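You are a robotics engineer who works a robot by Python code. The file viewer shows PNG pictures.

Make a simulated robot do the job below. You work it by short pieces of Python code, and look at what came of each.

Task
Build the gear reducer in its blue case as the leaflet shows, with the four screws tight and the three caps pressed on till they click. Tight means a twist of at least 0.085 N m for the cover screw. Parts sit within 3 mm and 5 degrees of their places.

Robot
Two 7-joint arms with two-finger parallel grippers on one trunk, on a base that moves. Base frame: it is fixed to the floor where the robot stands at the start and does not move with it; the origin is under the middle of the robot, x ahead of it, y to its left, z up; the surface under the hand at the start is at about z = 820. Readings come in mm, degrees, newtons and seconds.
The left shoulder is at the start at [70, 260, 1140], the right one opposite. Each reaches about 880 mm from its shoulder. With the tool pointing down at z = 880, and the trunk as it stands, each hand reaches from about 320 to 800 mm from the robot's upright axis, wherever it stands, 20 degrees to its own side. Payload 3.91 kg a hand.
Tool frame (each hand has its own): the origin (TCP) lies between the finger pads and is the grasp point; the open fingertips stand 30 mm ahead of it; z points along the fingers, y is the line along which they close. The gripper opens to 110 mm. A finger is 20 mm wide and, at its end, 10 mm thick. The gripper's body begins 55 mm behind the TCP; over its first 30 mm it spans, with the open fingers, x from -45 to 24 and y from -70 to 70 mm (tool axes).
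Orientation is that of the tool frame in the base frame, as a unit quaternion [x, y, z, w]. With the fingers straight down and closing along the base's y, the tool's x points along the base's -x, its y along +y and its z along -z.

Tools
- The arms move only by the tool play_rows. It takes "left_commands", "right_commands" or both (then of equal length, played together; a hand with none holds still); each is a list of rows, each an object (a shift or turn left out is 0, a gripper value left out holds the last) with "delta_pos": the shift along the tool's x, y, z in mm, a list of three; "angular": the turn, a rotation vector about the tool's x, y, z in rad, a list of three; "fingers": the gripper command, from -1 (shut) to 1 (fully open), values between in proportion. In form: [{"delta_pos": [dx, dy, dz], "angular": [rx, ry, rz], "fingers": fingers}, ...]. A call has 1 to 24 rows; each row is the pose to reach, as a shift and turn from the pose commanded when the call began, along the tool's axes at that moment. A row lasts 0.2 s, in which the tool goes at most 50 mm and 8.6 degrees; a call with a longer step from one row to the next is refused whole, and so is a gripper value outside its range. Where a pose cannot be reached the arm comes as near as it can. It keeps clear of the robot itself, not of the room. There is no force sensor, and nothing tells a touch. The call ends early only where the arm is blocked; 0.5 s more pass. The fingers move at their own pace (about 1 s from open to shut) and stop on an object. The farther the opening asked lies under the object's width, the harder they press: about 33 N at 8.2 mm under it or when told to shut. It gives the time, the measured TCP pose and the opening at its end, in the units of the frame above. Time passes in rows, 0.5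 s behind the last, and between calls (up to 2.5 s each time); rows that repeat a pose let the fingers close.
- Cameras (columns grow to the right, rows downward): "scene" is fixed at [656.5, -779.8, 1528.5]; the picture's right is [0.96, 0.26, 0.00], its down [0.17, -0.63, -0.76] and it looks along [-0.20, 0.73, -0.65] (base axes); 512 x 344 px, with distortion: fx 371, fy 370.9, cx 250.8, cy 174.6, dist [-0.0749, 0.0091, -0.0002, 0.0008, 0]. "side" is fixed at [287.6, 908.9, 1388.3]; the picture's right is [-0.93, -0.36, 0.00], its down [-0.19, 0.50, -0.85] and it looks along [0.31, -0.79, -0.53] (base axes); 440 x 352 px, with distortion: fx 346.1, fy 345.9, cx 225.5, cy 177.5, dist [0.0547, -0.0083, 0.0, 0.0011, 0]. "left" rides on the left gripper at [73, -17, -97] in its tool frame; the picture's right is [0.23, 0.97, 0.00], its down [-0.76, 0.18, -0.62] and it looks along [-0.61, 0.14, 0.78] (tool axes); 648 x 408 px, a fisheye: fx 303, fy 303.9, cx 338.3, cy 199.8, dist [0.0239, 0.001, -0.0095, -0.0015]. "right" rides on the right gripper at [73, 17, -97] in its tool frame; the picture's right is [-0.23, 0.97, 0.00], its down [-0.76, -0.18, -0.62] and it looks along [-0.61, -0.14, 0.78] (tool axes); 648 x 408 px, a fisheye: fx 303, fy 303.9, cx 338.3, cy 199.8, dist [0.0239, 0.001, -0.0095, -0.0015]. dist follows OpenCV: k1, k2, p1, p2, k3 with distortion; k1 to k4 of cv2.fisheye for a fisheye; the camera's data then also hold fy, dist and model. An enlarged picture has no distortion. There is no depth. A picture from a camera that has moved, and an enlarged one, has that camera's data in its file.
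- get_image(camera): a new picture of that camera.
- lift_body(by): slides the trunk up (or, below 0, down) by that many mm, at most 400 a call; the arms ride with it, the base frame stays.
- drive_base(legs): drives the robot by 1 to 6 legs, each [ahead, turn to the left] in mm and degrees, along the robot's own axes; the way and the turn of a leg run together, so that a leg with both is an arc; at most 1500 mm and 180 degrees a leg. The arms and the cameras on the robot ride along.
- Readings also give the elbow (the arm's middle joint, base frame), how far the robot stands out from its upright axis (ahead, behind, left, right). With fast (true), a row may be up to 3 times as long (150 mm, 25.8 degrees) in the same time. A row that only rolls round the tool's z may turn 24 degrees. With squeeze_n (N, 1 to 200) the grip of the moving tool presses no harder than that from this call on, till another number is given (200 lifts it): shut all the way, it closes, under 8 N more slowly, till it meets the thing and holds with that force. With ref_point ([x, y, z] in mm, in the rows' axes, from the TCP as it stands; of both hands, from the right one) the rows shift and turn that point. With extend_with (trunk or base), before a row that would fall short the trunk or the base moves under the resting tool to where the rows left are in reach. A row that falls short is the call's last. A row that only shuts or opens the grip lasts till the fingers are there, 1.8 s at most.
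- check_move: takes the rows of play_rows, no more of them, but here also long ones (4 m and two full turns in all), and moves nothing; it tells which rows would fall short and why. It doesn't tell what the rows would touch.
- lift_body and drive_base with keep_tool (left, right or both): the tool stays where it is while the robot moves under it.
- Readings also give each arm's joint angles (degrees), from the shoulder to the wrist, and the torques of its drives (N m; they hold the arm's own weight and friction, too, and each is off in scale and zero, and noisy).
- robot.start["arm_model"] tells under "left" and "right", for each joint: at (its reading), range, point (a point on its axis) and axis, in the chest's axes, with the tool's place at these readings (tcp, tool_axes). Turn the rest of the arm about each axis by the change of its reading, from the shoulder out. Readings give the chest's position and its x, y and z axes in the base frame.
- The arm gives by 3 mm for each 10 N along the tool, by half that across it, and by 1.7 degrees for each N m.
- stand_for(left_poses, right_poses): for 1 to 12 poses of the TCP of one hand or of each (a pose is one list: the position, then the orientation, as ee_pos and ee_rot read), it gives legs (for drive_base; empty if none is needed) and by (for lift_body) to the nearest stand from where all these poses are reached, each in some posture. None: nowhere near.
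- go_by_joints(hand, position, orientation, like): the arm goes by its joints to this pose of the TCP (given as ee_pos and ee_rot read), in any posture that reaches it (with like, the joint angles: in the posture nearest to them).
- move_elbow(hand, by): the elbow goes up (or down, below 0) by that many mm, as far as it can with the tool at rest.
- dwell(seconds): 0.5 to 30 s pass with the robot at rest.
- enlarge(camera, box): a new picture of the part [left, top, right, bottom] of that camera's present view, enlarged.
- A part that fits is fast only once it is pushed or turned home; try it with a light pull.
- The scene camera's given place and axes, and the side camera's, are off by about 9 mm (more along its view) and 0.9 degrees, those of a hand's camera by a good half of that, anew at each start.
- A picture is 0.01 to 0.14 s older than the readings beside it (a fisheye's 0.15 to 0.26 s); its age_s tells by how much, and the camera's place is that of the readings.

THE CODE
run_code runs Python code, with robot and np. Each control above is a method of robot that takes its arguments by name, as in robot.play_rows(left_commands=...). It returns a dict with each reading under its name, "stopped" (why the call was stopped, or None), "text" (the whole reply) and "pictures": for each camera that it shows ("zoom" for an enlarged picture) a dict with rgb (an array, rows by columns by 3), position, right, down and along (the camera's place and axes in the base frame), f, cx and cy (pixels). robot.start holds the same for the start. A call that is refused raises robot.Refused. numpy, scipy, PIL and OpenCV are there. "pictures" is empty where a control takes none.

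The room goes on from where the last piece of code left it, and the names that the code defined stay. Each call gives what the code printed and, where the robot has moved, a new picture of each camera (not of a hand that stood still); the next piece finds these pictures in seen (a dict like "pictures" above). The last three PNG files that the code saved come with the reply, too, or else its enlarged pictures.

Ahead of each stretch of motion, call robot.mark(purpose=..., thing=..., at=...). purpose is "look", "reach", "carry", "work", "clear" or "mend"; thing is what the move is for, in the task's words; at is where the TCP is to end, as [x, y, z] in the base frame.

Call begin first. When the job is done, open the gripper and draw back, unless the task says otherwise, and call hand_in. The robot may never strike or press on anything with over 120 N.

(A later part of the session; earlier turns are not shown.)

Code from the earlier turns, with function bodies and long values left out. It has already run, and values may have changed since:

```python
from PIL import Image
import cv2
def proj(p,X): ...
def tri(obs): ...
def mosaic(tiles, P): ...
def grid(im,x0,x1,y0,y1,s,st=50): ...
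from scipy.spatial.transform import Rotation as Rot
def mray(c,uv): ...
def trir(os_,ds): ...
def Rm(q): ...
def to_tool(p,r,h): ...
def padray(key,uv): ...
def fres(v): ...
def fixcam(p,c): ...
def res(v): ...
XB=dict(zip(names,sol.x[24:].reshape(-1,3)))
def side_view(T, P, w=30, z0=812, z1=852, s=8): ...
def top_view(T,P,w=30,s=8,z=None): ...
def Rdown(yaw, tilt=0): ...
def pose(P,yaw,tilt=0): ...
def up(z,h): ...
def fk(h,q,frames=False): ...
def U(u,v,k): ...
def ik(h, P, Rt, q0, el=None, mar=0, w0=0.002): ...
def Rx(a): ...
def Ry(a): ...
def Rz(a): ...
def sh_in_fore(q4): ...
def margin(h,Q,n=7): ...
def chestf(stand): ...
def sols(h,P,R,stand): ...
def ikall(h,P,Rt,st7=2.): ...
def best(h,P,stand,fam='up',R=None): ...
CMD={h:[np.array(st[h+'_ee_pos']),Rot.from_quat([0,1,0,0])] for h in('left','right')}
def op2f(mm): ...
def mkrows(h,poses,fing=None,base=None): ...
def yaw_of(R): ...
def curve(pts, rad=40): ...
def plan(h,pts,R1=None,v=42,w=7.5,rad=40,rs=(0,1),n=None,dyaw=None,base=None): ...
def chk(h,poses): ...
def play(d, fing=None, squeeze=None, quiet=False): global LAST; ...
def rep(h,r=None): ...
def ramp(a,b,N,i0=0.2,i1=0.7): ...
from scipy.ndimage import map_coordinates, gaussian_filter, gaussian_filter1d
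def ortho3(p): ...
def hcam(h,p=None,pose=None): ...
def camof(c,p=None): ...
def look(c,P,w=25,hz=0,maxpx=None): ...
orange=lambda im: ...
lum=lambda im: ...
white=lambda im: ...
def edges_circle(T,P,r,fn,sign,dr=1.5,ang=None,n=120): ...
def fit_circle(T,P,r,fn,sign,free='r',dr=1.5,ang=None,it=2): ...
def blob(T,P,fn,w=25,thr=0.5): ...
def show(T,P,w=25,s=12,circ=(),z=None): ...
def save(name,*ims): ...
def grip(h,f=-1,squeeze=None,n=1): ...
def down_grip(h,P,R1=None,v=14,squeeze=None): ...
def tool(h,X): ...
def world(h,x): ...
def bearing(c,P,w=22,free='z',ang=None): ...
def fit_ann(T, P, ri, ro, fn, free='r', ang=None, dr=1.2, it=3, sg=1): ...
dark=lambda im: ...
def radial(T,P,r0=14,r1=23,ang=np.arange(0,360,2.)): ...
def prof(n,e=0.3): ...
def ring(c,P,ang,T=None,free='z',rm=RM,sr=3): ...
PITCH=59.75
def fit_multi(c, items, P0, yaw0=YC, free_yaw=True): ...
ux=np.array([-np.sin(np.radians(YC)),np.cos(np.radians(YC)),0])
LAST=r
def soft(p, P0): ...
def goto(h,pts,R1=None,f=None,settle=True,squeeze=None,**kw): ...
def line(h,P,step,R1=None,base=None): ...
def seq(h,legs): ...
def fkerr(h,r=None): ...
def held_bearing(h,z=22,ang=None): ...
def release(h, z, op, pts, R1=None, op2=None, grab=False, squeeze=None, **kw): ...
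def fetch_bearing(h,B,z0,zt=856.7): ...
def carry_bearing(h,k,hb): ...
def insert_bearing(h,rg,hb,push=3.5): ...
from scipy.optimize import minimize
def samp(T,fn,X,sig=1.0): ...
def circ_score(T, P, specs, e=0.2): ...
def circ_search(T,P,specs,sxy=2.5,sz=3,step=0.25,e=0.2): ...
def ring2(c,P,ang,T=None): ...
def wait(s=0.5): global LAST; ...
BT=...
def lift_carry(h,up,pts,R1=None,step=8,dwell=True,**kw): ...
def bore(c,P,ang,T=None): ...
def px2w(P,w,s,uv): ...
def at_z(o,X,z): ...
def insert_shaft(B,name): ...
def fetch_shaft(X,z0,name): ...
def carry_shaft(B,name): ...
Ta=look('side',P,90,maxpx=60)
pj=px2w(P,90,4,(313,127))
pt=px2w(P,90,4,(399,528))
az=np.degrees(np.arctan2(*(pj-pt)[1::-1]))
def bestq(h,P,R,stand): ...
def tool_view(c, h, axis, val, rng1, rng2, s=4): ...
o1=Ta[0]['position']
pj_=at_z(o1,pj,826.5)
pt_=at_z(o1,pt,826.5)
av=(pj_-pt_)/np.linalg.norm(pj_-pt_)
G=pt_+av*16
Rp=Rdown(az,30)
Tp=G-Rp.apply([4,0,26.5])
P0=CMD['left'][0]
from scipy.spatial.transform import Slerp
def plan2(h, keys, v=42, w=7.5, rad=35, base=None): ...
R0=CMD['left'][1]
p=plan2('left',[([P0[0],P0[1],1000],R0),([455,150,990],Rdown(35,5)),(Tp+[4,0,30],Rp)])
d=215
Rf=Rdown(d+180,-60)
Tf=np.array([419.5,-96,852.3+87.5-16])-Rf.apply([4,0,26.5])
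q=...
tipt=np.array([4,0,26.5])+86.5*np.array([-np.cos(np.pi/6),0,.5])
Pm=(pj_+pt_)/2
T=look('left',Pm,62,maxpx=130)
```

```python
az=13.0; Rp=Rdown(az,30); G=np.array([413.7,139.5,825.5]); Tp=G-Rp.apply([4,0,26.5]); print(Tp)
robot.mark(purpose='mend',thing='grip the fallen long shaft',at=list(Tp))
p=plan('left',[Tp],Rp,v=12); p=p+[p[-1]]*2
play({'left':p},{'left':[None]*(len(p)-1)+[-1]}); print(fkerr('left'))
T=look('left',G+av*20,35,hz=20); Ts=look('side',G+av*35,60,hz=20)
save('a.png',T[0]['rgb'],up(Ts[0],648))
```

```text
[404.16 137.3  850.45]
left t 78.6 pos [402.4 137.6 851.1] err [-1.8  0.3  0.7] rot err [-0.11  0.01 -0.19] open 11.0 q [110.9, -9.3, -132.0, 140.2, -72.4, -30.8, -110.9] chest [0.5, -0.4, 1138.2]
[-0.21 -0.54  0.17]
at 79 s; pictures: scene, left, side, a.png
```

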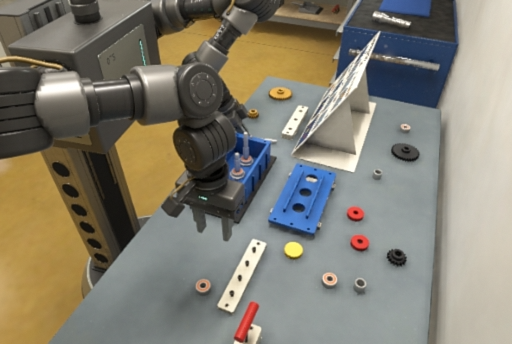

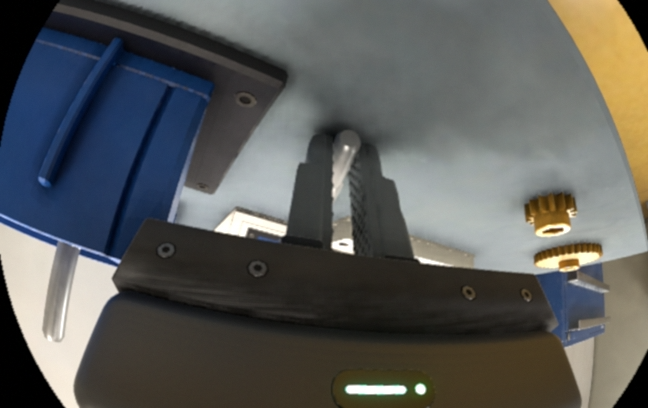

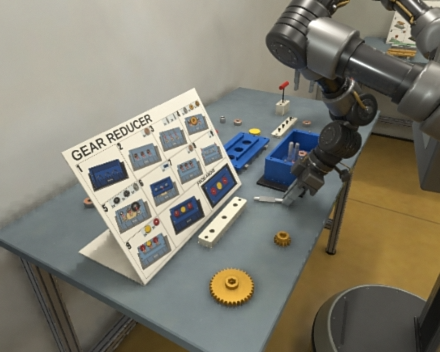

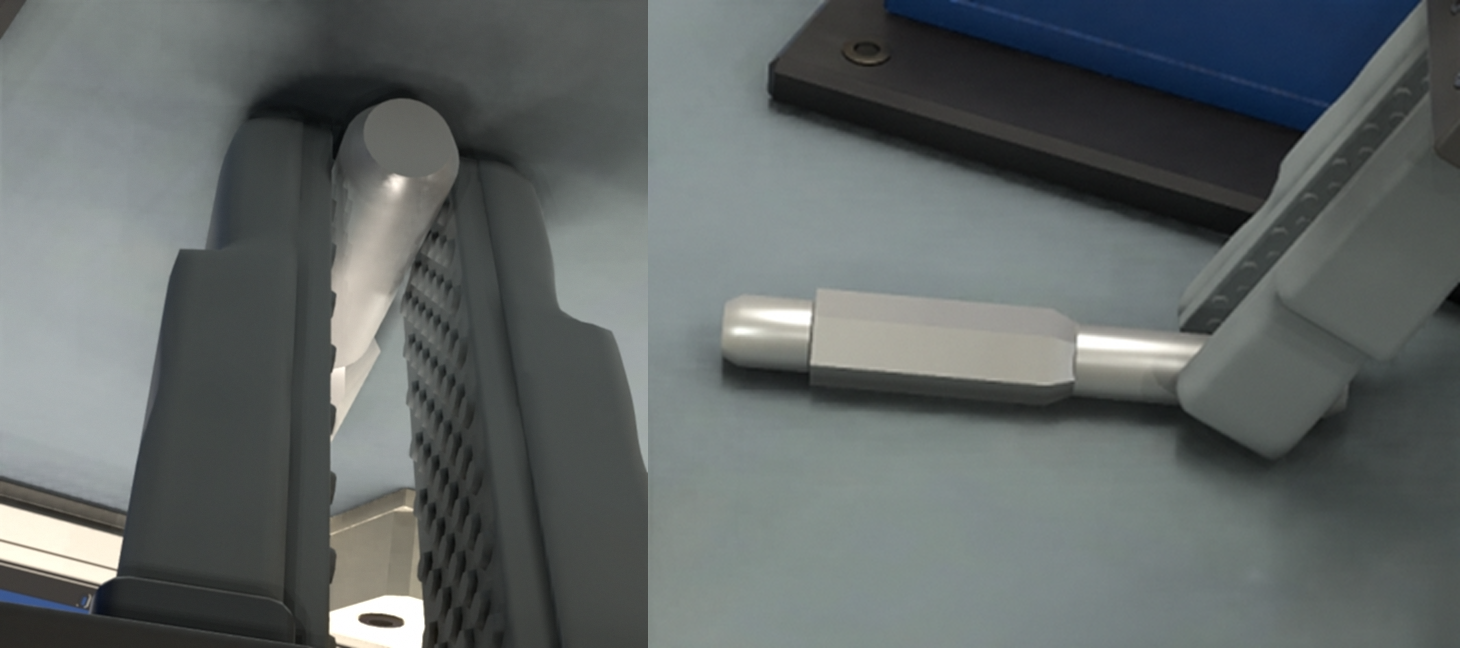

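```python
d=215; Rf=Rdown(d+180,-60); Tf=np.array([420,-96,852.3+87.5-16])-Rf.apply([4,0,26.5])
q=plan2('left',[(Tp+[15,5,50],Rp),([470,150,1020],Rdown(20,-25)),([475,20,1062],Rdown(30,-55)),(Tf+[0,0,100],Rf),(Tf+[0,0,60],Rf)],v=36,w=6.5)
print(len(q),chk('left',q))
assert len(q)<=24
robot.mark(purpose='mend',thing='long shaft to the right bearing',at=list(Tf+[0,0,60]))
play({'left':q}); wait(); rep('left')
Pt=world('left',tipt); print(Pt)
ims=[]; TT={}
for c in('side','scene'):
    TT[c]=look(c,Pt-[0,0,50],22,hz=150,maxpx=60); ims.append(side_view(TT[c],Pt,w=25,z0=Pt[2]-60,z1=Pt[2]+110,s=6))
save('a.png',*ims)
```

```text
23 every row is in reach
left t 83.6 pos [441.  -81.  993.7] err [0.6 0.7 0.1] rot err [ 0.07 -0.34  0.11] open 11.0 q [97.2, 4.6, -101.4, 76.9, -45.4, 63.6, -138.4] chest [-0.0, -0.8, 1141.4]
left t 84.1 pos [441.  -81.  993.9] err [0.6 0.7 0.3] rot err [ 0.07 -0.34  0.11] open 11.0 q [97.2, 4.7, -101.4, 77.0, -45.4, 63.6, -138.4] chest [-0.0, -0.8, 1141.4]
[420.  -96.  897.3]
at 84 s; pictures: scene, left, side, a.png
```

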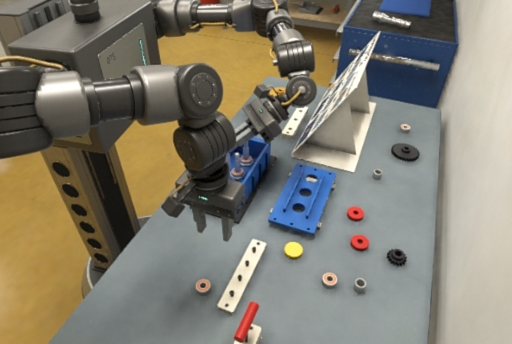

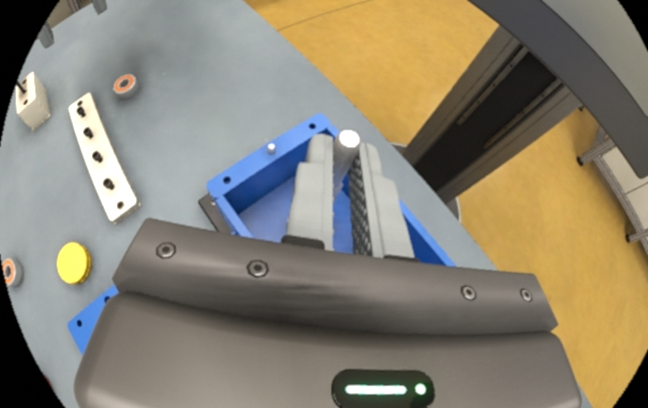

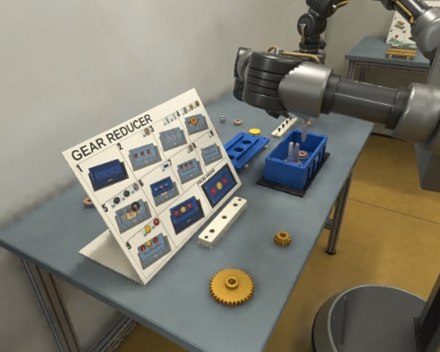

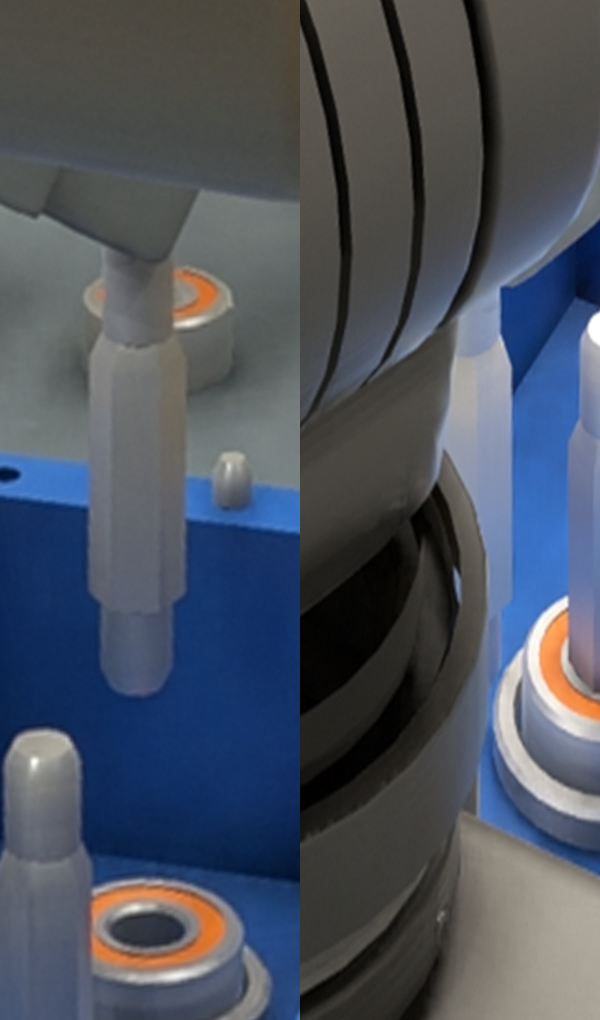

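```python
blue=lambda im:im[...,2]
def hole(c,P,r=2.9,w=8,sxy=3.5,T=None):
    T=T or look(c,P,w); q,s=circ_search(T,P,[(r,0,blue,1,np.arange(0,360,8.))],sxy=sxy,sz=0,e=.35); o=fit_circle(T,q,r,blue,1,dr=.6); return o,T
hF,T1=hole('left',XB['csFR']); hN,T2=hole('left',XB['csNR']); print(hF,hN,np.linalg.norm(hF[0]-hN[0]),(hF[0]+hN[0])/2+ux*57.9)
Ptop=Pt+[2,1.4,102.5]; Tt=look('left',Ptop,10); q_,s=circ_search(Tt,Ptop,[(4.47,0,lum,0,np.arange(0,360,6.))],sz=4); print('top',q_,s,tool('left',q_))
save('a.png',show(T1,hF[0],w=8,s=20,circ=[hF[:2]]),show(T2,hN[0],w=8,s=20,circ=[hN[:2]]),show(Tt,q_,w=8,s=20,circ=[(q_,4.47)]))
Tb_=look('side',BT['R'],20); o=fit_circle(Tb_,BT['R'],9.04,orange,1,dr=2,ang=np.arange(-200,20,2.)); print('side bearing',o)
sv_=side_view(TT['side'],Pt,w=12,z0=Pt[2]-50,z1=Pt[2]+70,s=8); sv2=side_view(TT['scene'],Pt,w=12,z0=Pt[2]-50,z1=Pt[2]+70,s=8); save('b.png',sv_,sv2)
for row in(120,200,400,490): 
    g=np.abs(gaussian_filter1d(sv_[row-5:row+5].astype(float).mean(0),1.5,axis=0,order=1)).sum(1); l=g[:80].argmax(); r_=90+g[90:].argmax(); print(row,Pt[2]+70-row/8,(l+r_)/16-12,(r_-l)/8)
```

```text
(array([ 452.19, -160.59,  897.63]), np.float64(3.049958335311183), 0.0012886080031830893, 120) (array([ 368.99, -148.99,  897.64]), np.float64(3.045202727839813), 0.0011531250496683576, 120) 84.00581744173458 [418.59 -97.45 897.64]
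top [420.17 -95.95 997.43] 10.08 [15.71 -0.05 19.54]
side bearing (array([420.2 , -95.58, 853.3 ]), np.float64(8.907056580878937), 0.05518725684661874, 110)
120 952.3 -2.25 12.0
200 942.3 -2.125 16.25
400 917.3 -2.25 16.0
490 906.05 -2.25 12.0
at 84 s; pictures: a.png, b.png
```

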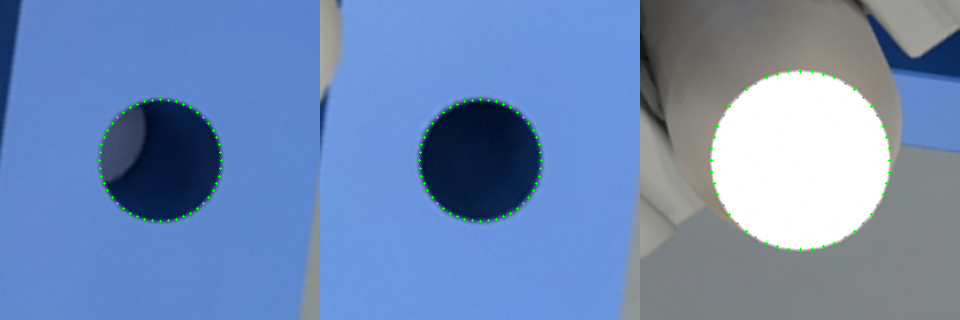

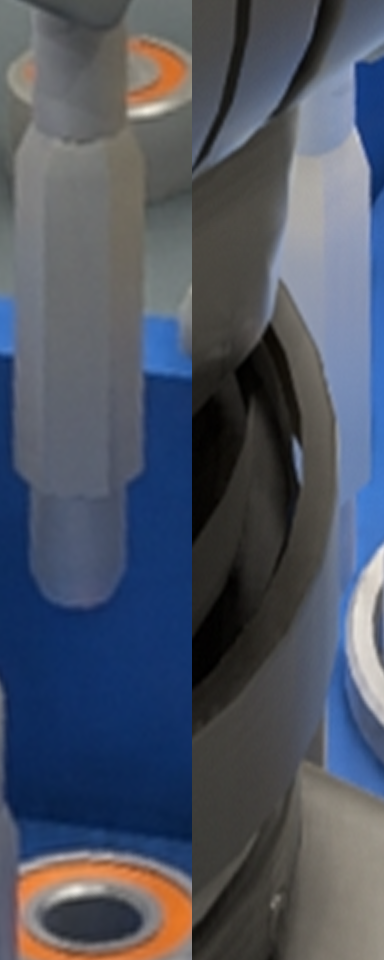

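```python
P0=CMD['left'][0].copy(); c_=np.array([-1.8,-1.55,0])
robot.mark(purpose='mend',thing='long shaft into the right bearing',at=list(P0+c_-[0,0,56.5]))
p=seq('left',[(P0+c_-[0,0,12],12),(P0+c_-[0,0,36],12),(P0+c_-[0,0,56.5],4)])
play({'left':soft(p,None)}); print(fkerr('left'))
Pb=np.array([420.3,-95.7,853.3])
T=look('side',Pb-[0,0,10],22,hz=100,maxpx=60); save('a.png',side_view(T,Pb,w=25,z0=835,z1=950,s=7))
```

```text
left t 86.4 pos [439.1 -83.3 939.3] err [ 0.5 -0.1  2.2] rot err [ 0.04 -0.24  0.09] open 11.0 q [93.0, 3.3, -105.6, 75.2, -42.9, 61.4, -141.6] chest [0.1, -0.8, 1141.4]
[ 0.54 -0.76  2.81]
at 86 s; pictures: scene, left, side, a.png
```

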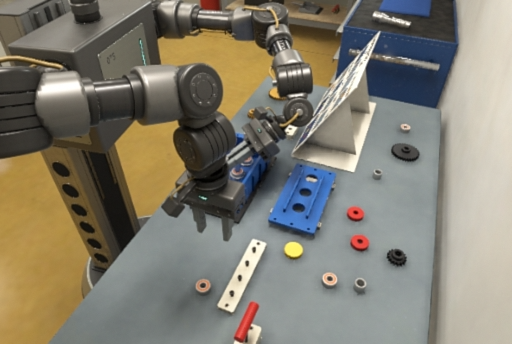

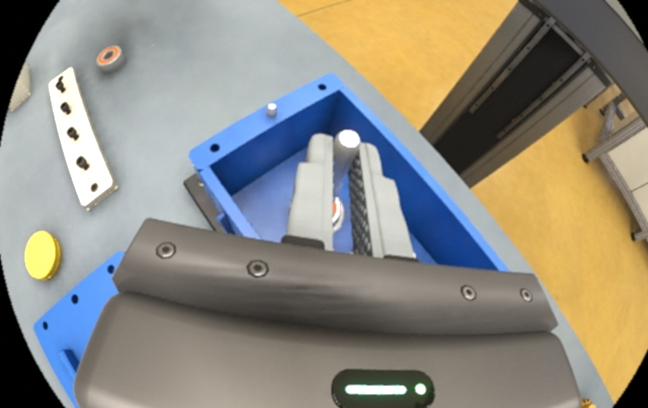

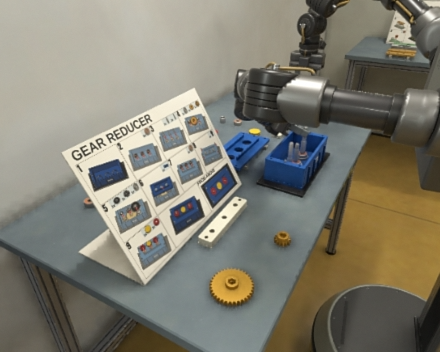

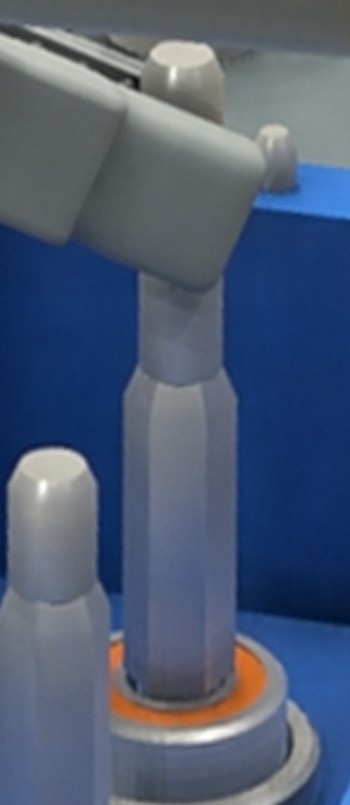

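```python
P0=CMD['left'][0].copy(); Pn=P0+[0,0,1.7]
Rg=Rdown(109.5); Gb=XB['gBig'].copy()
p=plan2('left',[(Pn+[3,2,60],Rf),([465,130,1020],Rdown(65,-25)),([Gb[0],Gb[1]-20,965],Rg),([Gb[0],Gb[1],885],Rg)],base=(Pn,Rf),v=47,w=8.2)
print(len(p),chk('left',p))
robot.mark(purpose='reach',thing='big gold gear',at=[Gb[0],Gb[1],885])
play({'left':[(Pn,Rf),(Pn,Rf)]+p},{'left':[None,op2f(32)]+ramp(op2f(32),op2f(44),len(p),.4,.8)}); wait(); rep('left')
T=look('left',Gb,18); Tg=look('left',Gb-[0,0,10],50,maxpx=130)
save('a.png',show(T,Gb,w=18,s=18,circ=[(Gb,12.3)]),show(Tg,Gb-[0,0,10],w=50,s=6.5))
```

```text
20 every row is in reach
left t 91.6 pos [451.5 459.1 884.7] err [-0.1  0.6 -0.3] rot err [-0.07 -0.09  0.04] open 44.3 q [120.3, 60.2, -133.0, 109.8, -69.9, 8.3, -115.0] chest [-0.6, -0.3, 1139.5]
left t 92.1 pos [451.1 459.2 884.9] err [-0.5  0.7 -0.1] rot err [-0.07 -0.09  0.04] open 44.3 q [120.3, 60.3, -133.0, 109.9, -69.9, 8.2, -115.0] chest [-0.6, -0.3, 1139.5]
at 92 s; pictures: scene, left, side, a.png
```

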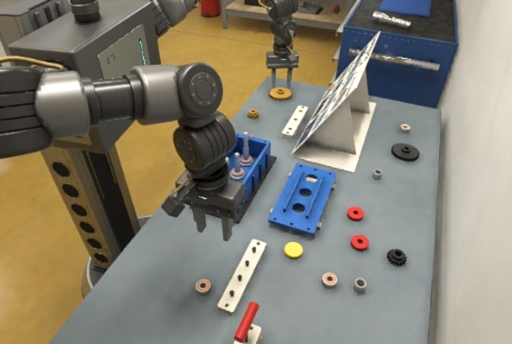

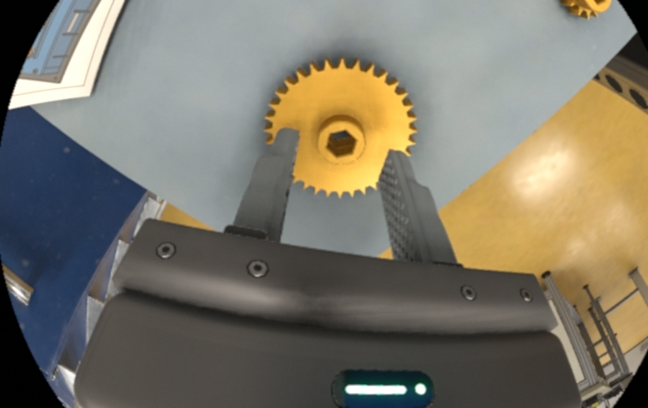

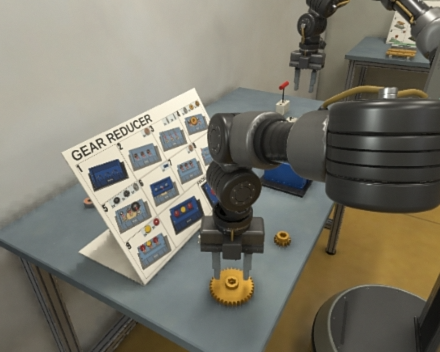

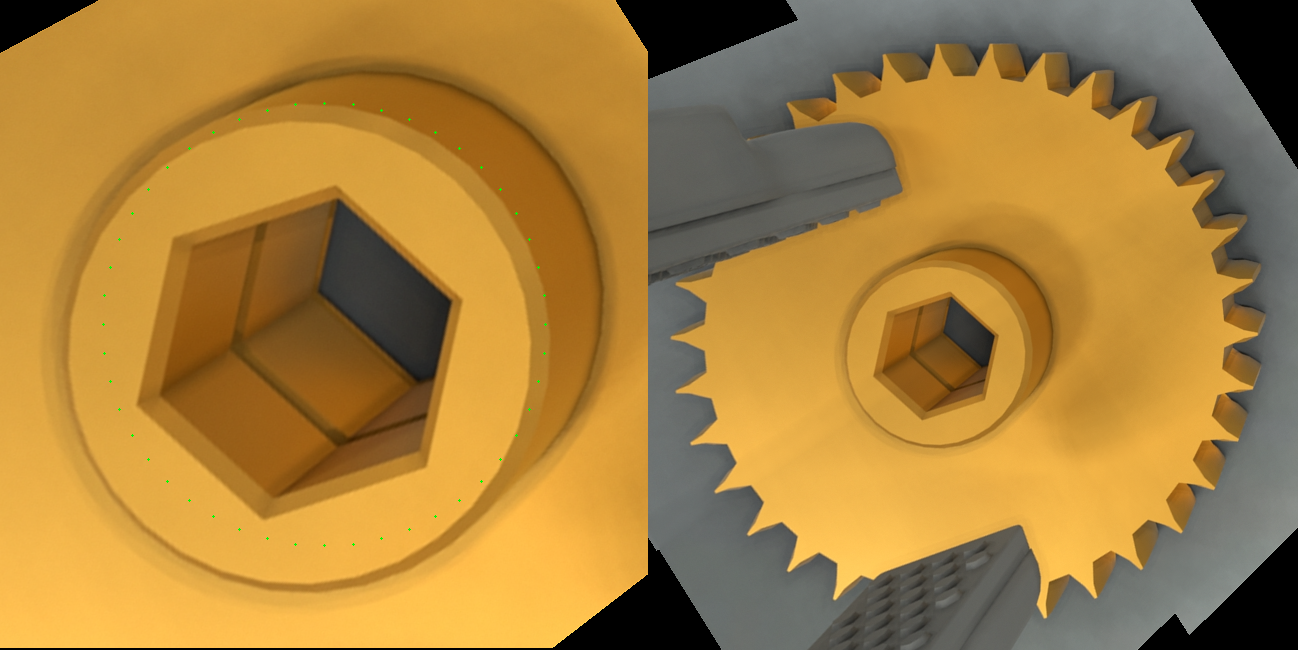

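```python
def hex_pts(Rc,n=7):
    X=[];Nn=[]
    for k in range(6):
        a=np.radians(60*k+30); nn=np.array([np.cos(a),np.sin(a),0]); t=np.array([-nn[1],nn[0],0])
        for s_ in np.linspace(-.38,.38,n): X.append(nn*Rc*np.cos(np.pi/6)+t*s_*Rc); Nn.append(nn)
    return np.array(X),np.array(Nn)
def circ_pts(r,ang=np.arange(0,360,8.),dz=0):
    a=np.radians(ang); u=np.c_[np.cos(a),np.sin(a),0*a]; return u*r+[0,0,dz],u
def mscore(T,P,th,model,e):
    R=Rz(np.radians(th)); s=0
    for X,Nn,fn,sg,wt in model:
        Xw=P+X@R.T; Nw=Nn@R.T; g=samp(T,fn,Xw+Nw*e)-samp(T,fn,Xw-Nw*e); g=g*sg if sg else np.abs(g)
        s+=wt*np.mean(np.sign(g)*np.sqrt(np.abs(g)))
    return s
def mfit(T,P,th,model,sxy=2.5,sz=0,sth=0,step=.3,e=.22,dth=3,freez=True):
    o=T[0]['position']; P=np.array(P,float); d=(P-o)/(P-o)[2]; L=[]
    for dz in np.arange(-sz,sz+.01,1.5) if sz else [0]:
      for dt in np.arange(-sth,sth+.01,dth) if sth else [0]:
        for dx in np.arange(-sxy,sxy+.01,step):
            for dy in np.arange(-sxy,sxy+.01,step):
                L.append((mscore(T,P+d*dz+[dx,dy,0],th+dt,model,e),dx,dy,dz,dt))
    v0=np.array(max(L)[1:])
    f=lambda v:-mscore(T,P+d*(v[2] if freez else 0)+[v[0],v[1],0],th+v[3],model,e*.55)
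    so=minimize(f,v0,method='Nelder-Mead',options=dict(initial_simplex=v0+np.vstack([np.zeros(4),np.diag([.1,.1,.6,1])]),xatol=.005,fatol=1e-4)); v=so.x
    return P+d*(v[2] if freez else 0)+[v[0],v[1],0],round(th+v[3],2),round(-so.fun,2)
def hubmodel(Rh=9.4,Ro=12.87): return [(*hex_pts(Rh),lum,1,1),(*circ_pts(Ro),lum,-1,1)]
def draw(im,Pc,w,s,o,P,th,model):
    for X,*_ in model:
        for x in P+X@Rz(np.radians(th)).T:
            x=at_z(o,x,Pc[2]); cv2.circle(im,(int(round((Pc[1]+w-x[1])*s)),int(round((Pc[0]+w-x[0])*s))),1,(0,255,0),-1)
    return im
def showm(T,P,th,model,w=16,s=18): return draw(top_view(T,P,w=w,s=s).copy(),P,w,s,T[0]['position'],P,th,model)
gold=lambda im:im[...,0]-im[...,2]
Hb,thb,sc=mfit(T,Gb+[-1.5,1.3,0],-11,hubmodel(),sxy=1,sz=3,sth=3); print(Hb,thb,sc)
save('a.png',showm(T,Hb,thb,hubmodel()))
def polar(T,P,r0,r1,a0=0,a1=360,da=.25,dr=.1):
    a=np.radians(np.arange(a0,a1,da)); rr=np.arange(r1,r0,-dr)
    return mosaic(T,np.array(P)+np.dstack([np.outer(rr,np.cos(a)),np.outer(rr,np.sin(a)),np.zeros((len(rr),len(a)))]))
Image.fromarray(np.vstack([polar(Tg,Hb-[0,0,dz],36,48) for dz in(9,10,11,12)])).save('b.png')
```

```text
[450.05 459.87 838.71] -12.29 9.82
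at 92 s; pictures: a.png, b.png
```

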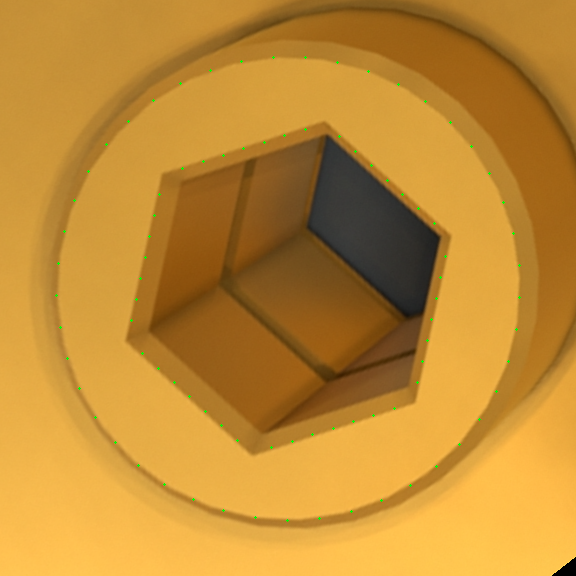

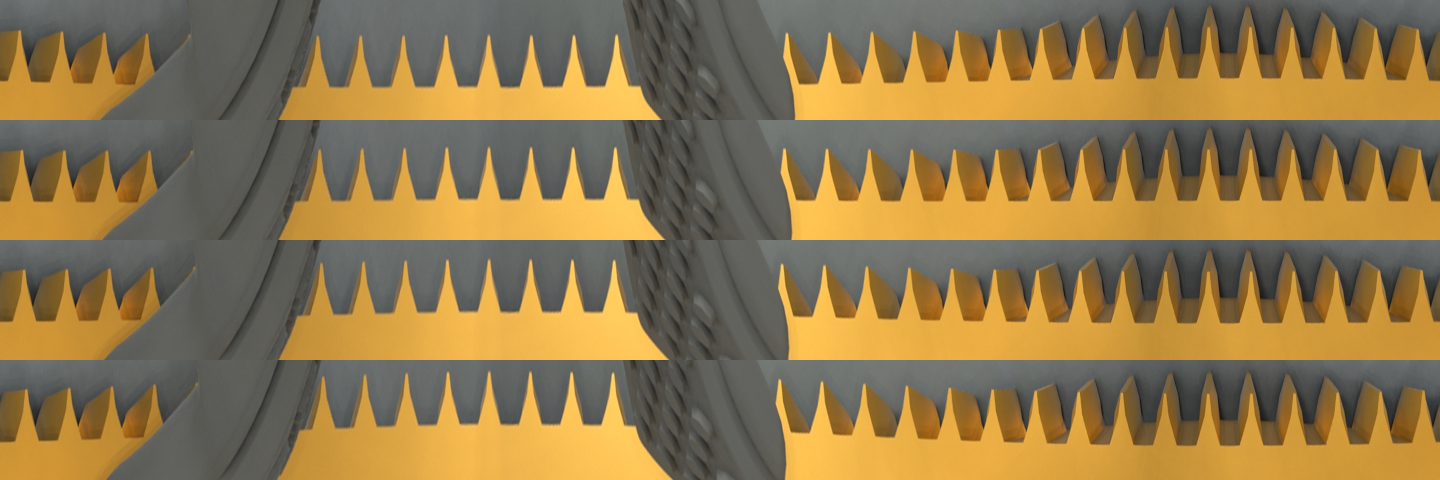

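```python
robot.mark(purpose='reach',thing='big gold gear',at=[450.05,459.9,860.3])
down_grip('left',[450.05,459.9,860.3])
def held_hub(h,th,z=21.6,model=None,sth=3,sxy=1.5):
    P=world(h,[0,0,z]); T=look(h,P,18); model=model or hubmodel()
    H,t,sc=mfit(T,P,th,model,sxy=sxy,sz=1.5,sth=sth); return tool(h,H),t,sc,showm(T,H,t,model)
hg,thg,sc,im=held_hub('left',thb); print(hg,thg,sc,'rel',thg-yaw_of(CMD['left'][1]))
ims=[im]
for k,zt in(('L',940.5),('M',912),('R',940.8)):
    Pp=np.array([*BT[k][:2],zt]); obs=[]
    for c in('scene','side'):
        Tn=look(c,Pp,12); q,s=circ_search(Tn,Pp,[(4.47,0,lum,0,np.arange(0,360,6.))],sz=0,sxy=4,e=.35); obs.append((Tn[0],proj(Tn[0],q)[0])); ims.append(show(Tn,q,w=10,s=10,circ=[(q,4.47)]))
    print(k,tri(obs))
save('a.png',*ims)
```

```text
left t 93.9 pos [449.3 460.3 861.4] err [-0.8  0.4  1.1] rot err [-0.   -0.    0.04] open 26.5 q [114.0, 61.3, -129.1, 108.8, -69.7, 5.1, -116.0] chest [0.5, -0.9, 1141.7]
[-0.08  0.35 23.06] -12.2 9.26 rel -121.70000000000002
L (array([441.01,  19.84, 941.48]), array([2.93, 2.93]))
M (array([428.67, -37.14, 911.39]), array([0.83, 0.83]))
R (array([420.34, -96.41, 940.59]), array([0.26, 0.26]))
at 94 s; pictures: scene, left, side, a.png
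```

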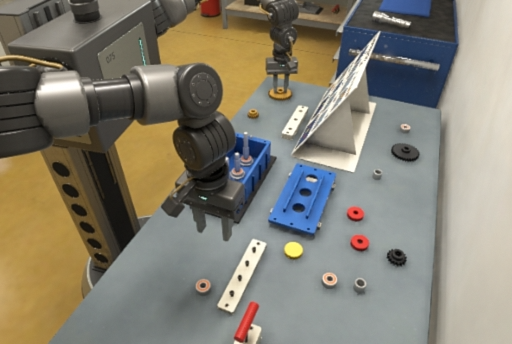

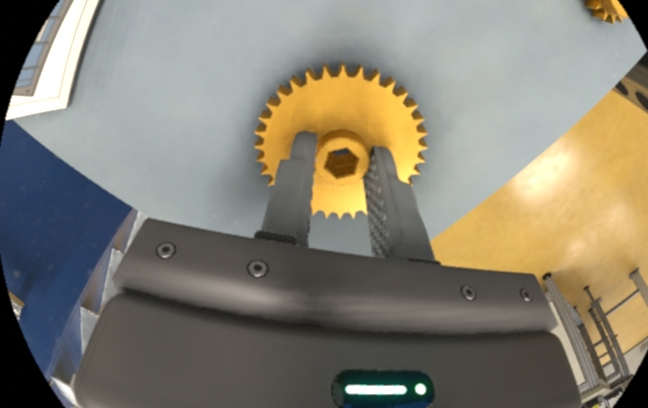

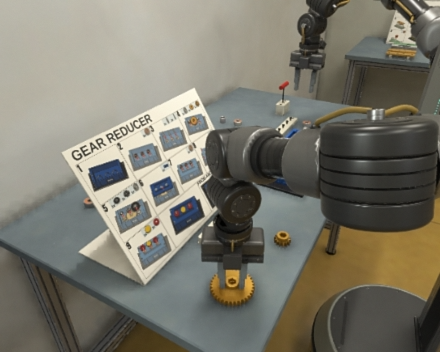

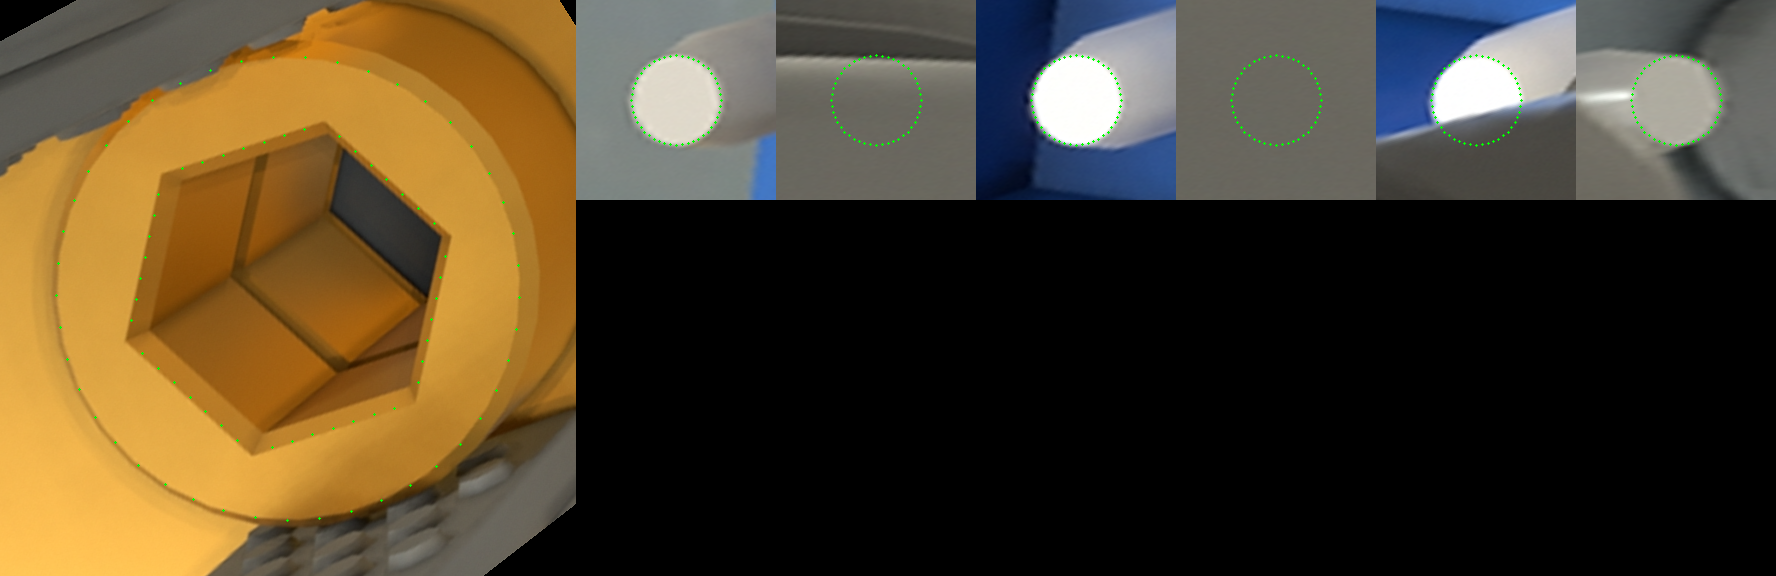

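```python
def carry(h,keys,name,v=44,w=7.5,rad=35,purpose='carry',fing=None):
    for k in range(4):
        p=plan2(h,keys,v=min(v+2*k,49.5),w=min(w+.3*k,8.4),rad=rad)
        if len(p)<=24: break
    assert len(p)<=24,len(p)
    c=chk(h,p)
    assert c.startswith('every'),c
    robot.mark(purpose=purpose,thing=name,at=[float(x) for x in keys[-1][0]])
    play({h:p},None if fing is None else {h:ramp(fing[0],fing[1],len(p),*fing[2:])},quiet=True); wait(); rep(h)
P0,R0=CMD['left']; R1=Rdown(83.7); tg=np.array([428.6,-36.6,911.5+8])-R1.apply(hg+[0,0,20])
carry('left',[([P0[0],P0[1],930],R0),([445,200,1008],Rdown(95)),([tg[0],tg[1],1008],R1),(tg,R1)],'big gold gear to the middle shaft')
hg,thg,sc,im=held_hub('left',thg+83.7-109.5,z=23); print(hg,thg,sc,world('left',hg))
def shaft_top(c,P,sxy=3,sz=3):
    Tn=look(c,P,11); q,s=circ_search(Tn,P,[(4.47,0,lum,0,np.arange(0,360,6.))],sz=sz,sxy=sxy,e=.25); return q,s,show(Tn,q,w=10,s=14,circ=[(q,4.47)])
qR,s,im2=shaft_top('left',[420.3,-96,940.6]); print('R top',qR,s,qR+ux*PITCH)
Pm=np.array([428.7,-37.2,911.5])
save('a.png',im,im2,*[side_view(look(c,Pm-[0,0,50],25,hz=90,maxpx=70),Pm,w=25,z0=850,z1=950,s=6) for c in('scene','side')])
```

```text
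left t 98.5 pos [429.  -35.9 962.3] err [ 0.1  0.8 -0.3] rot err [-0.16  0.01 -0.02] open 26.5 q [117.4, -5.6, -107.0, 102.4, -64.7, 22.4, -77.4] chest [-0.7, 0.2, 1141.5]
[ 0.92  0.04 21.46] -37.87 4.93 [428.8  -37.62 941.11]
R top [419.83 -96.49 940.39] 8.17 [428.09 -37.31 940.39]
at 98 s; pictures: scene, left, side, a.png
```

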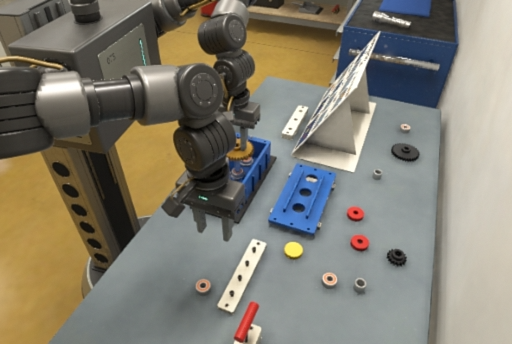

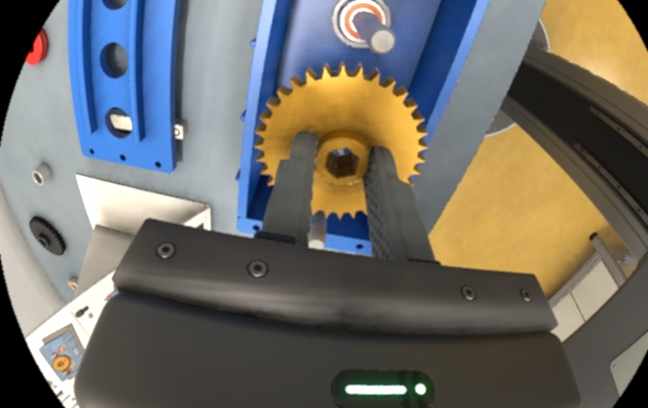

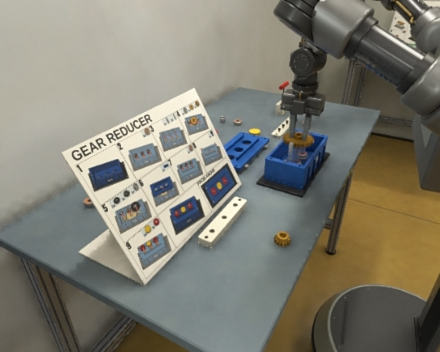

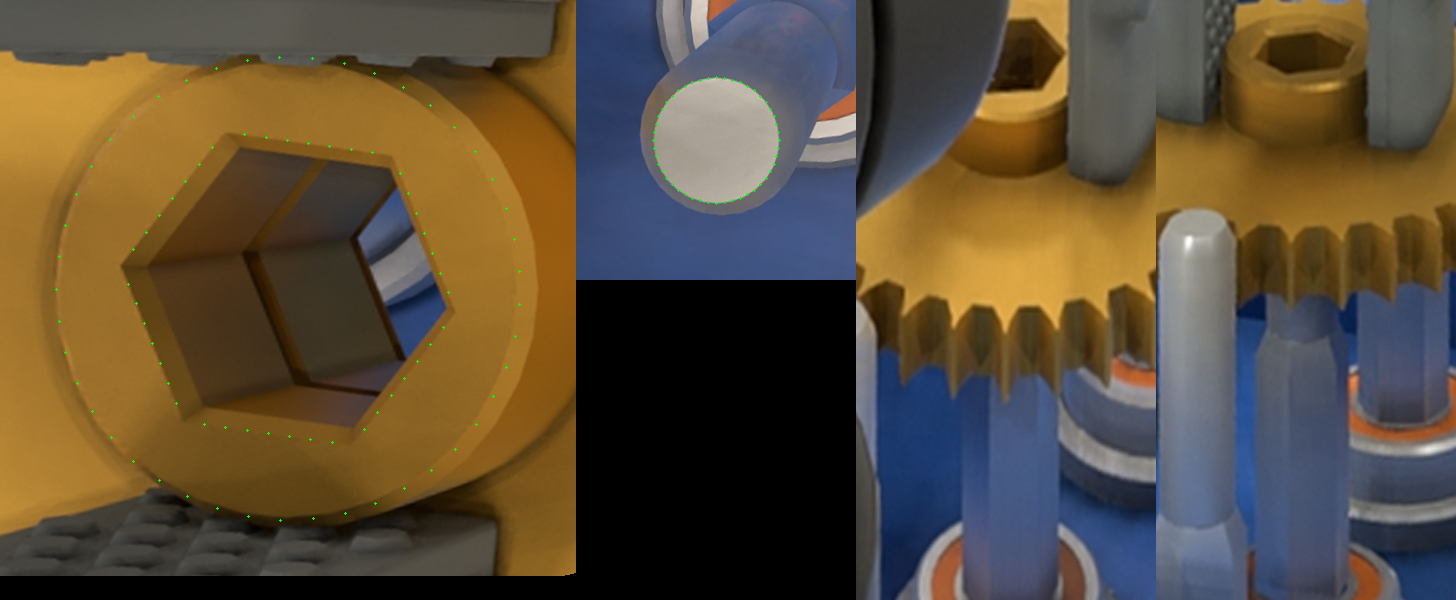

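```python
hg=np.array([-0.08,0.35,23.06])
def tcp_for(h,B,hg,Hh=20,R=None): return np.array(B,float)-(R or CMD[h][1]).apply(hg+[0,0,Hh])
Sx=[428.4,-37.1]
robot.mark(purpose='work',thing='big gold gear onto the middle shaft',at=list(tcp_for('left',Sx+[852],hg)))
p=seq('left',[(tcp_for('left',Sx+[907],hg),4.5),(tcp_for('left',Sx+[897],hg),5),(tcp_for('left',Sx+[887],hg),3.4)])
play({'left':p}); print(fkerr('left'),LAST['left_joint torques'])
```

```text
left t 100.4 pos [429.9 -38.8 931.1] err [ 1.2 -1.6  1. ] rot err [-0.16  0.01 -0.02] open 26.5 q [113.9, -6.4, -109.0, 102.5, -63.6, 18.6, -77.1] chest [-0.6, 0.1, 1141.5]
[-1.38  0.56  2.15] [19.05, 4.22, 8.19, -2.77, 0.07, -0.11, -0.03]
at 100 s; pictures: scene, left, side
```

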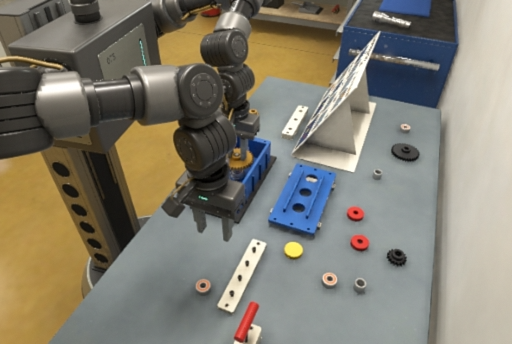

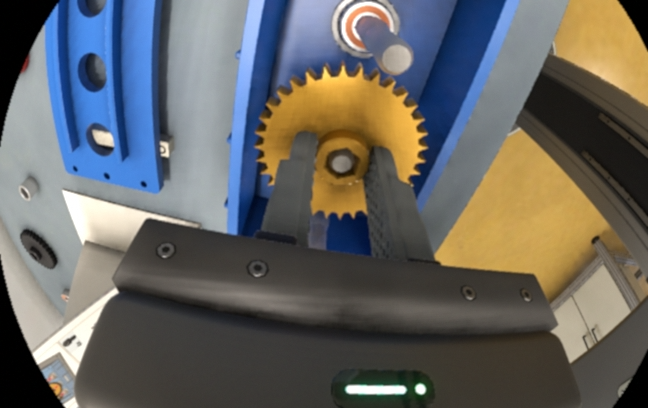

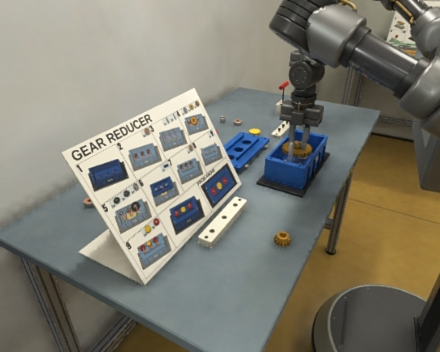

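```python
p=seq('left',[(tcp_for('left',Sx+[858],hg),6),(tcp_for('left',Sx+[850],hg),3)])
play({'left':p}); wait(); rep('left'); print(fkerr('left'))
b,T=bore('left',[420.3,-96,849.5],np.arange(-90,100,2.)); print(b,'gear bottom above the right seal',world('left',hg)[2]-20-b[0][2])
Pm=world('left',hg)+[0,0,39]; q,s,im=shaft_top('left',Pm); print(q,s,'shaft top above hub',q[2]-world('left',hg)[2])
save('a.png',show(T,b[0],circ=[(b[0],12.88)]),im)
```

```text
left t 102.2 pos [428.5 -36.4 896.5] err [-0.2  0.8  3.4] rot err [-0.09 -0.08 -0.02] open 26.5 q [110.0, -7.4, -111.5, 101.7, -62.5, 14.6, -77.5] chest [0.6, 1.6, 1140.2]
left t 102.7 pos [428.7 -36.4 896.5] err [-0.   0.8  3.4] rot err [ 0.01  0.16 -0.02] open 26.5 q [110.0, -7.4, -111.5, 101.5, -62.5, 14.8, -77.6] chest [0.5, 1.5, 1140.0]
[1.39 1.44 3.09]
(array([419.35, -96.39, 849.11]), 10.96, np.float64(1.947), 0.02, 177) gear bottom above the right seal 0.8855708725551494
[428.38 -38.21 908.87] 6.99 shaft top above hub 38.86825915815848
at 103 s; pictures: scene, left, side, a.png
```

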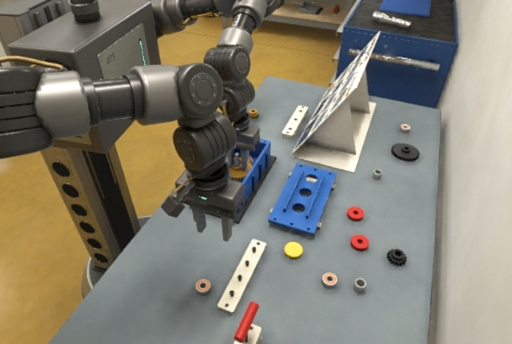

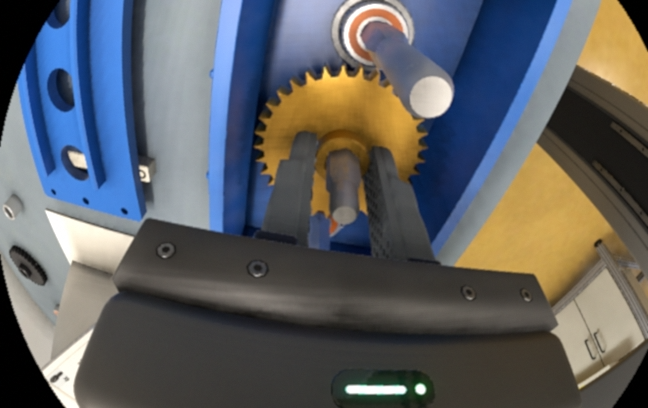

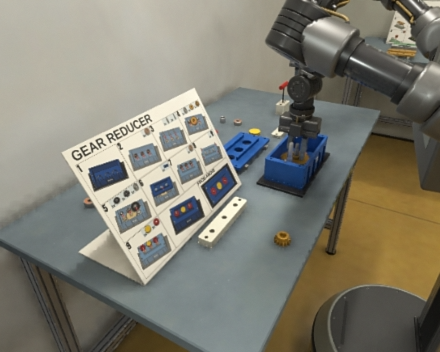

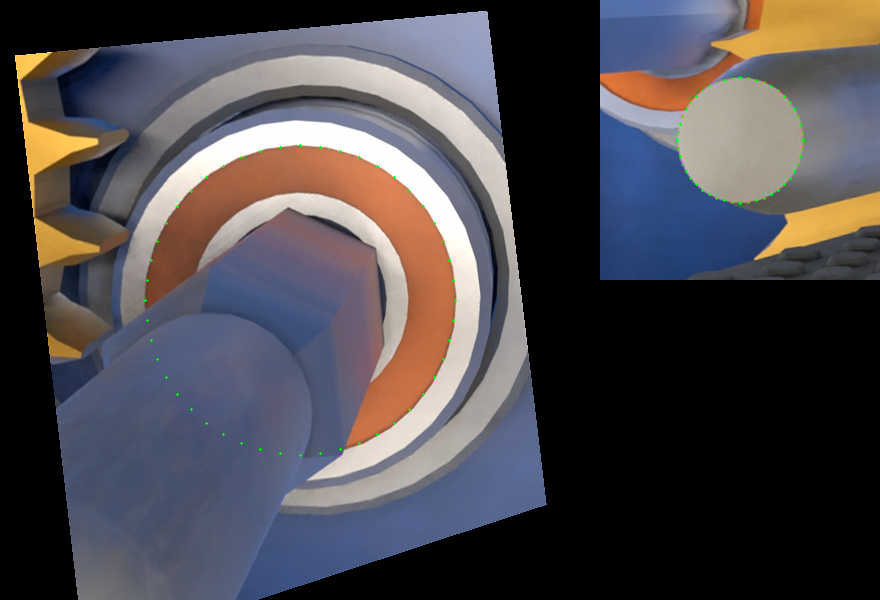

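```python
def release2(h,z,op,keys,name,op2=None,grab=False,v=46,w=8,rad=30,purpose='reach',dwell=False):
    P0,R0=CMD[h]; P=np.array([P0[0],P0[1],z]); a=[(P,R0),(P,R0)]; f=[None,op2f(op)]
    if abs(z-P0[2])<0.05: a=a[1:]; f=f[1:]
    p=plan2(h,keys,v=v,w=w,rad=rad,base=a[-1]); g=[None]*len(p) if op2 is None else ramp(op2f(op),op2f(op2),len(p),.35,.7)
    c=chk(h,p); assert c.startswith('every'),c
    if grab: p=p+[p[-1]]*2; g=g+[None,-1]
    robot.mark(purpose=purpose,thing=name,at=[float(x) for x in keys[-1][0]])
    if len(a)+len(p)>24:
        play({h:a},{h:f},quiet=True); a=[];f=[]
    tail=None
    if len(p)>24 and grab: p=p[:-2]; g=g[:-2]; tail=True
    play({h:a+p},{h:f+g},quiet=True)
    if tail: play({h:[p[-1]]},{h:[-1]},quiet=True)
    if dwell: wait()
    rep(h)
P0,R0=CMD['left']; R1=Rdown(66.5); Gs=np.array([387.6,290.8,860.2])
release2('left',896,42,[([P0[0],P0[1],992],R0),([Gs[0]+10,Gs[1]-60,985],R1),([Gs[0],Gs[1],930],R1),(Gs,R1)],'small gold gear',grab=True)
def hubmodel(Rh=9.4,Ro=12.87,sg=1): return [(*hex_pts(Rh),lum,sg,1),(*circ_pts(Ro),lum,-sg,1)]
hg,thg,sc,im=held_hub('left',6.5,z=22,sxy=2.5,sth=6); print(hg,thg,sc)
Hs=world('left',hg); Tg=look('left',Hs-[0,0,10],26)
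save('a.png',im,show(Tg,Hs-[0,0,10],w=24,s=12))
```

```text
STOPPED stopped in row 20 (left hand): the arm was blocked; the commanded pose is now the measured one
time_s: 107.8
left_ee_pos: [387.7, 293.3, 862.1]
left_ee_rot: [-0.55, 0.835, 0.002, 0.0]
left_opening: 26.0
left_joint angles: [110.0, 43.6, -123.2, 134.5, -66.6, -2.5, -117.1]
left_joint torques: [15.64, -3.67, 6.51, -0.13, -0.03, -0.01, -0.03]
left_elbow: [346.4, 501.7, 1227.6]
right_ee_pos: [479.0, -351.0, 999.2]
right_ee_rot: [-0.656, 0.754, 0.0, 0.0]
right_opening: 44.0
right_joint angles: [129.6, 45.0, -125.9, 112.7, -74.0, 22.4, 70.2]
right_joint torques: [19.53, -4.82, 8.26, -2.63, -0.31, 0.18, -0.23]
right_elbow: [300.8, -510.2, 1306.0]
left joints allow a turn about the tool's z of: [50.0, -290.0]
trunk travel left (down, up): [-651.0, 289.0]
robot x, y, heading: [-2.1, -3.0, 0.0]
stands out: [538.0, 284.0, 581.0, 590.0]
chest position: [0.9, 1.5, 1140.2]
chest axes: [[1.0, 0.0, -0.0004], [0.0, 1.0, 0.0], [0.0004, 0.0, 1.0]]
stopped in row 20 (left hand): the arm was blocked; the commanded pose is now the measured one
Traceback (most recent call last):
  File "code61", line 18, in <module>
    release2('left',896,42,[([P0[0],P0[1],992],R0),([Gs[0]+10,Gs[1]-60,985],R1),([Gs[0],Gs[1],930],R1),(Gs,R1)],'small gold gear',grab=True)
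    ~~~~~~~~^^^^^^^^^^^^^^^^^^^^^^^^^^^^^^^^^^^^^^^^^^^^^^^^^^^^^^^^^^^^^^^^^^^^^^^^^^^^^^^^^^^^^^^^^^^^^^^^^^^^^^^^^^^^^^^^^^^^^^^^^^^^^^^^
  File "code61", line 13, in release2
    play({h:a+p},{h:f+g},quiet=True)
    ~~~~^^^^^^^^^^^^^^^^^^^^^^^^^^^^
  File "code16", line 16, in play
    if r['stopped']: print('STOPPED',r['stopped']); print(r['text']); raise RuntimeError('stopped')
                                                                      ^^^^^^^^^^^^^^^^^^^^^^^^^^^^^
RuntimeError: stopped
at 108 s; pictures: scene, left, side
```

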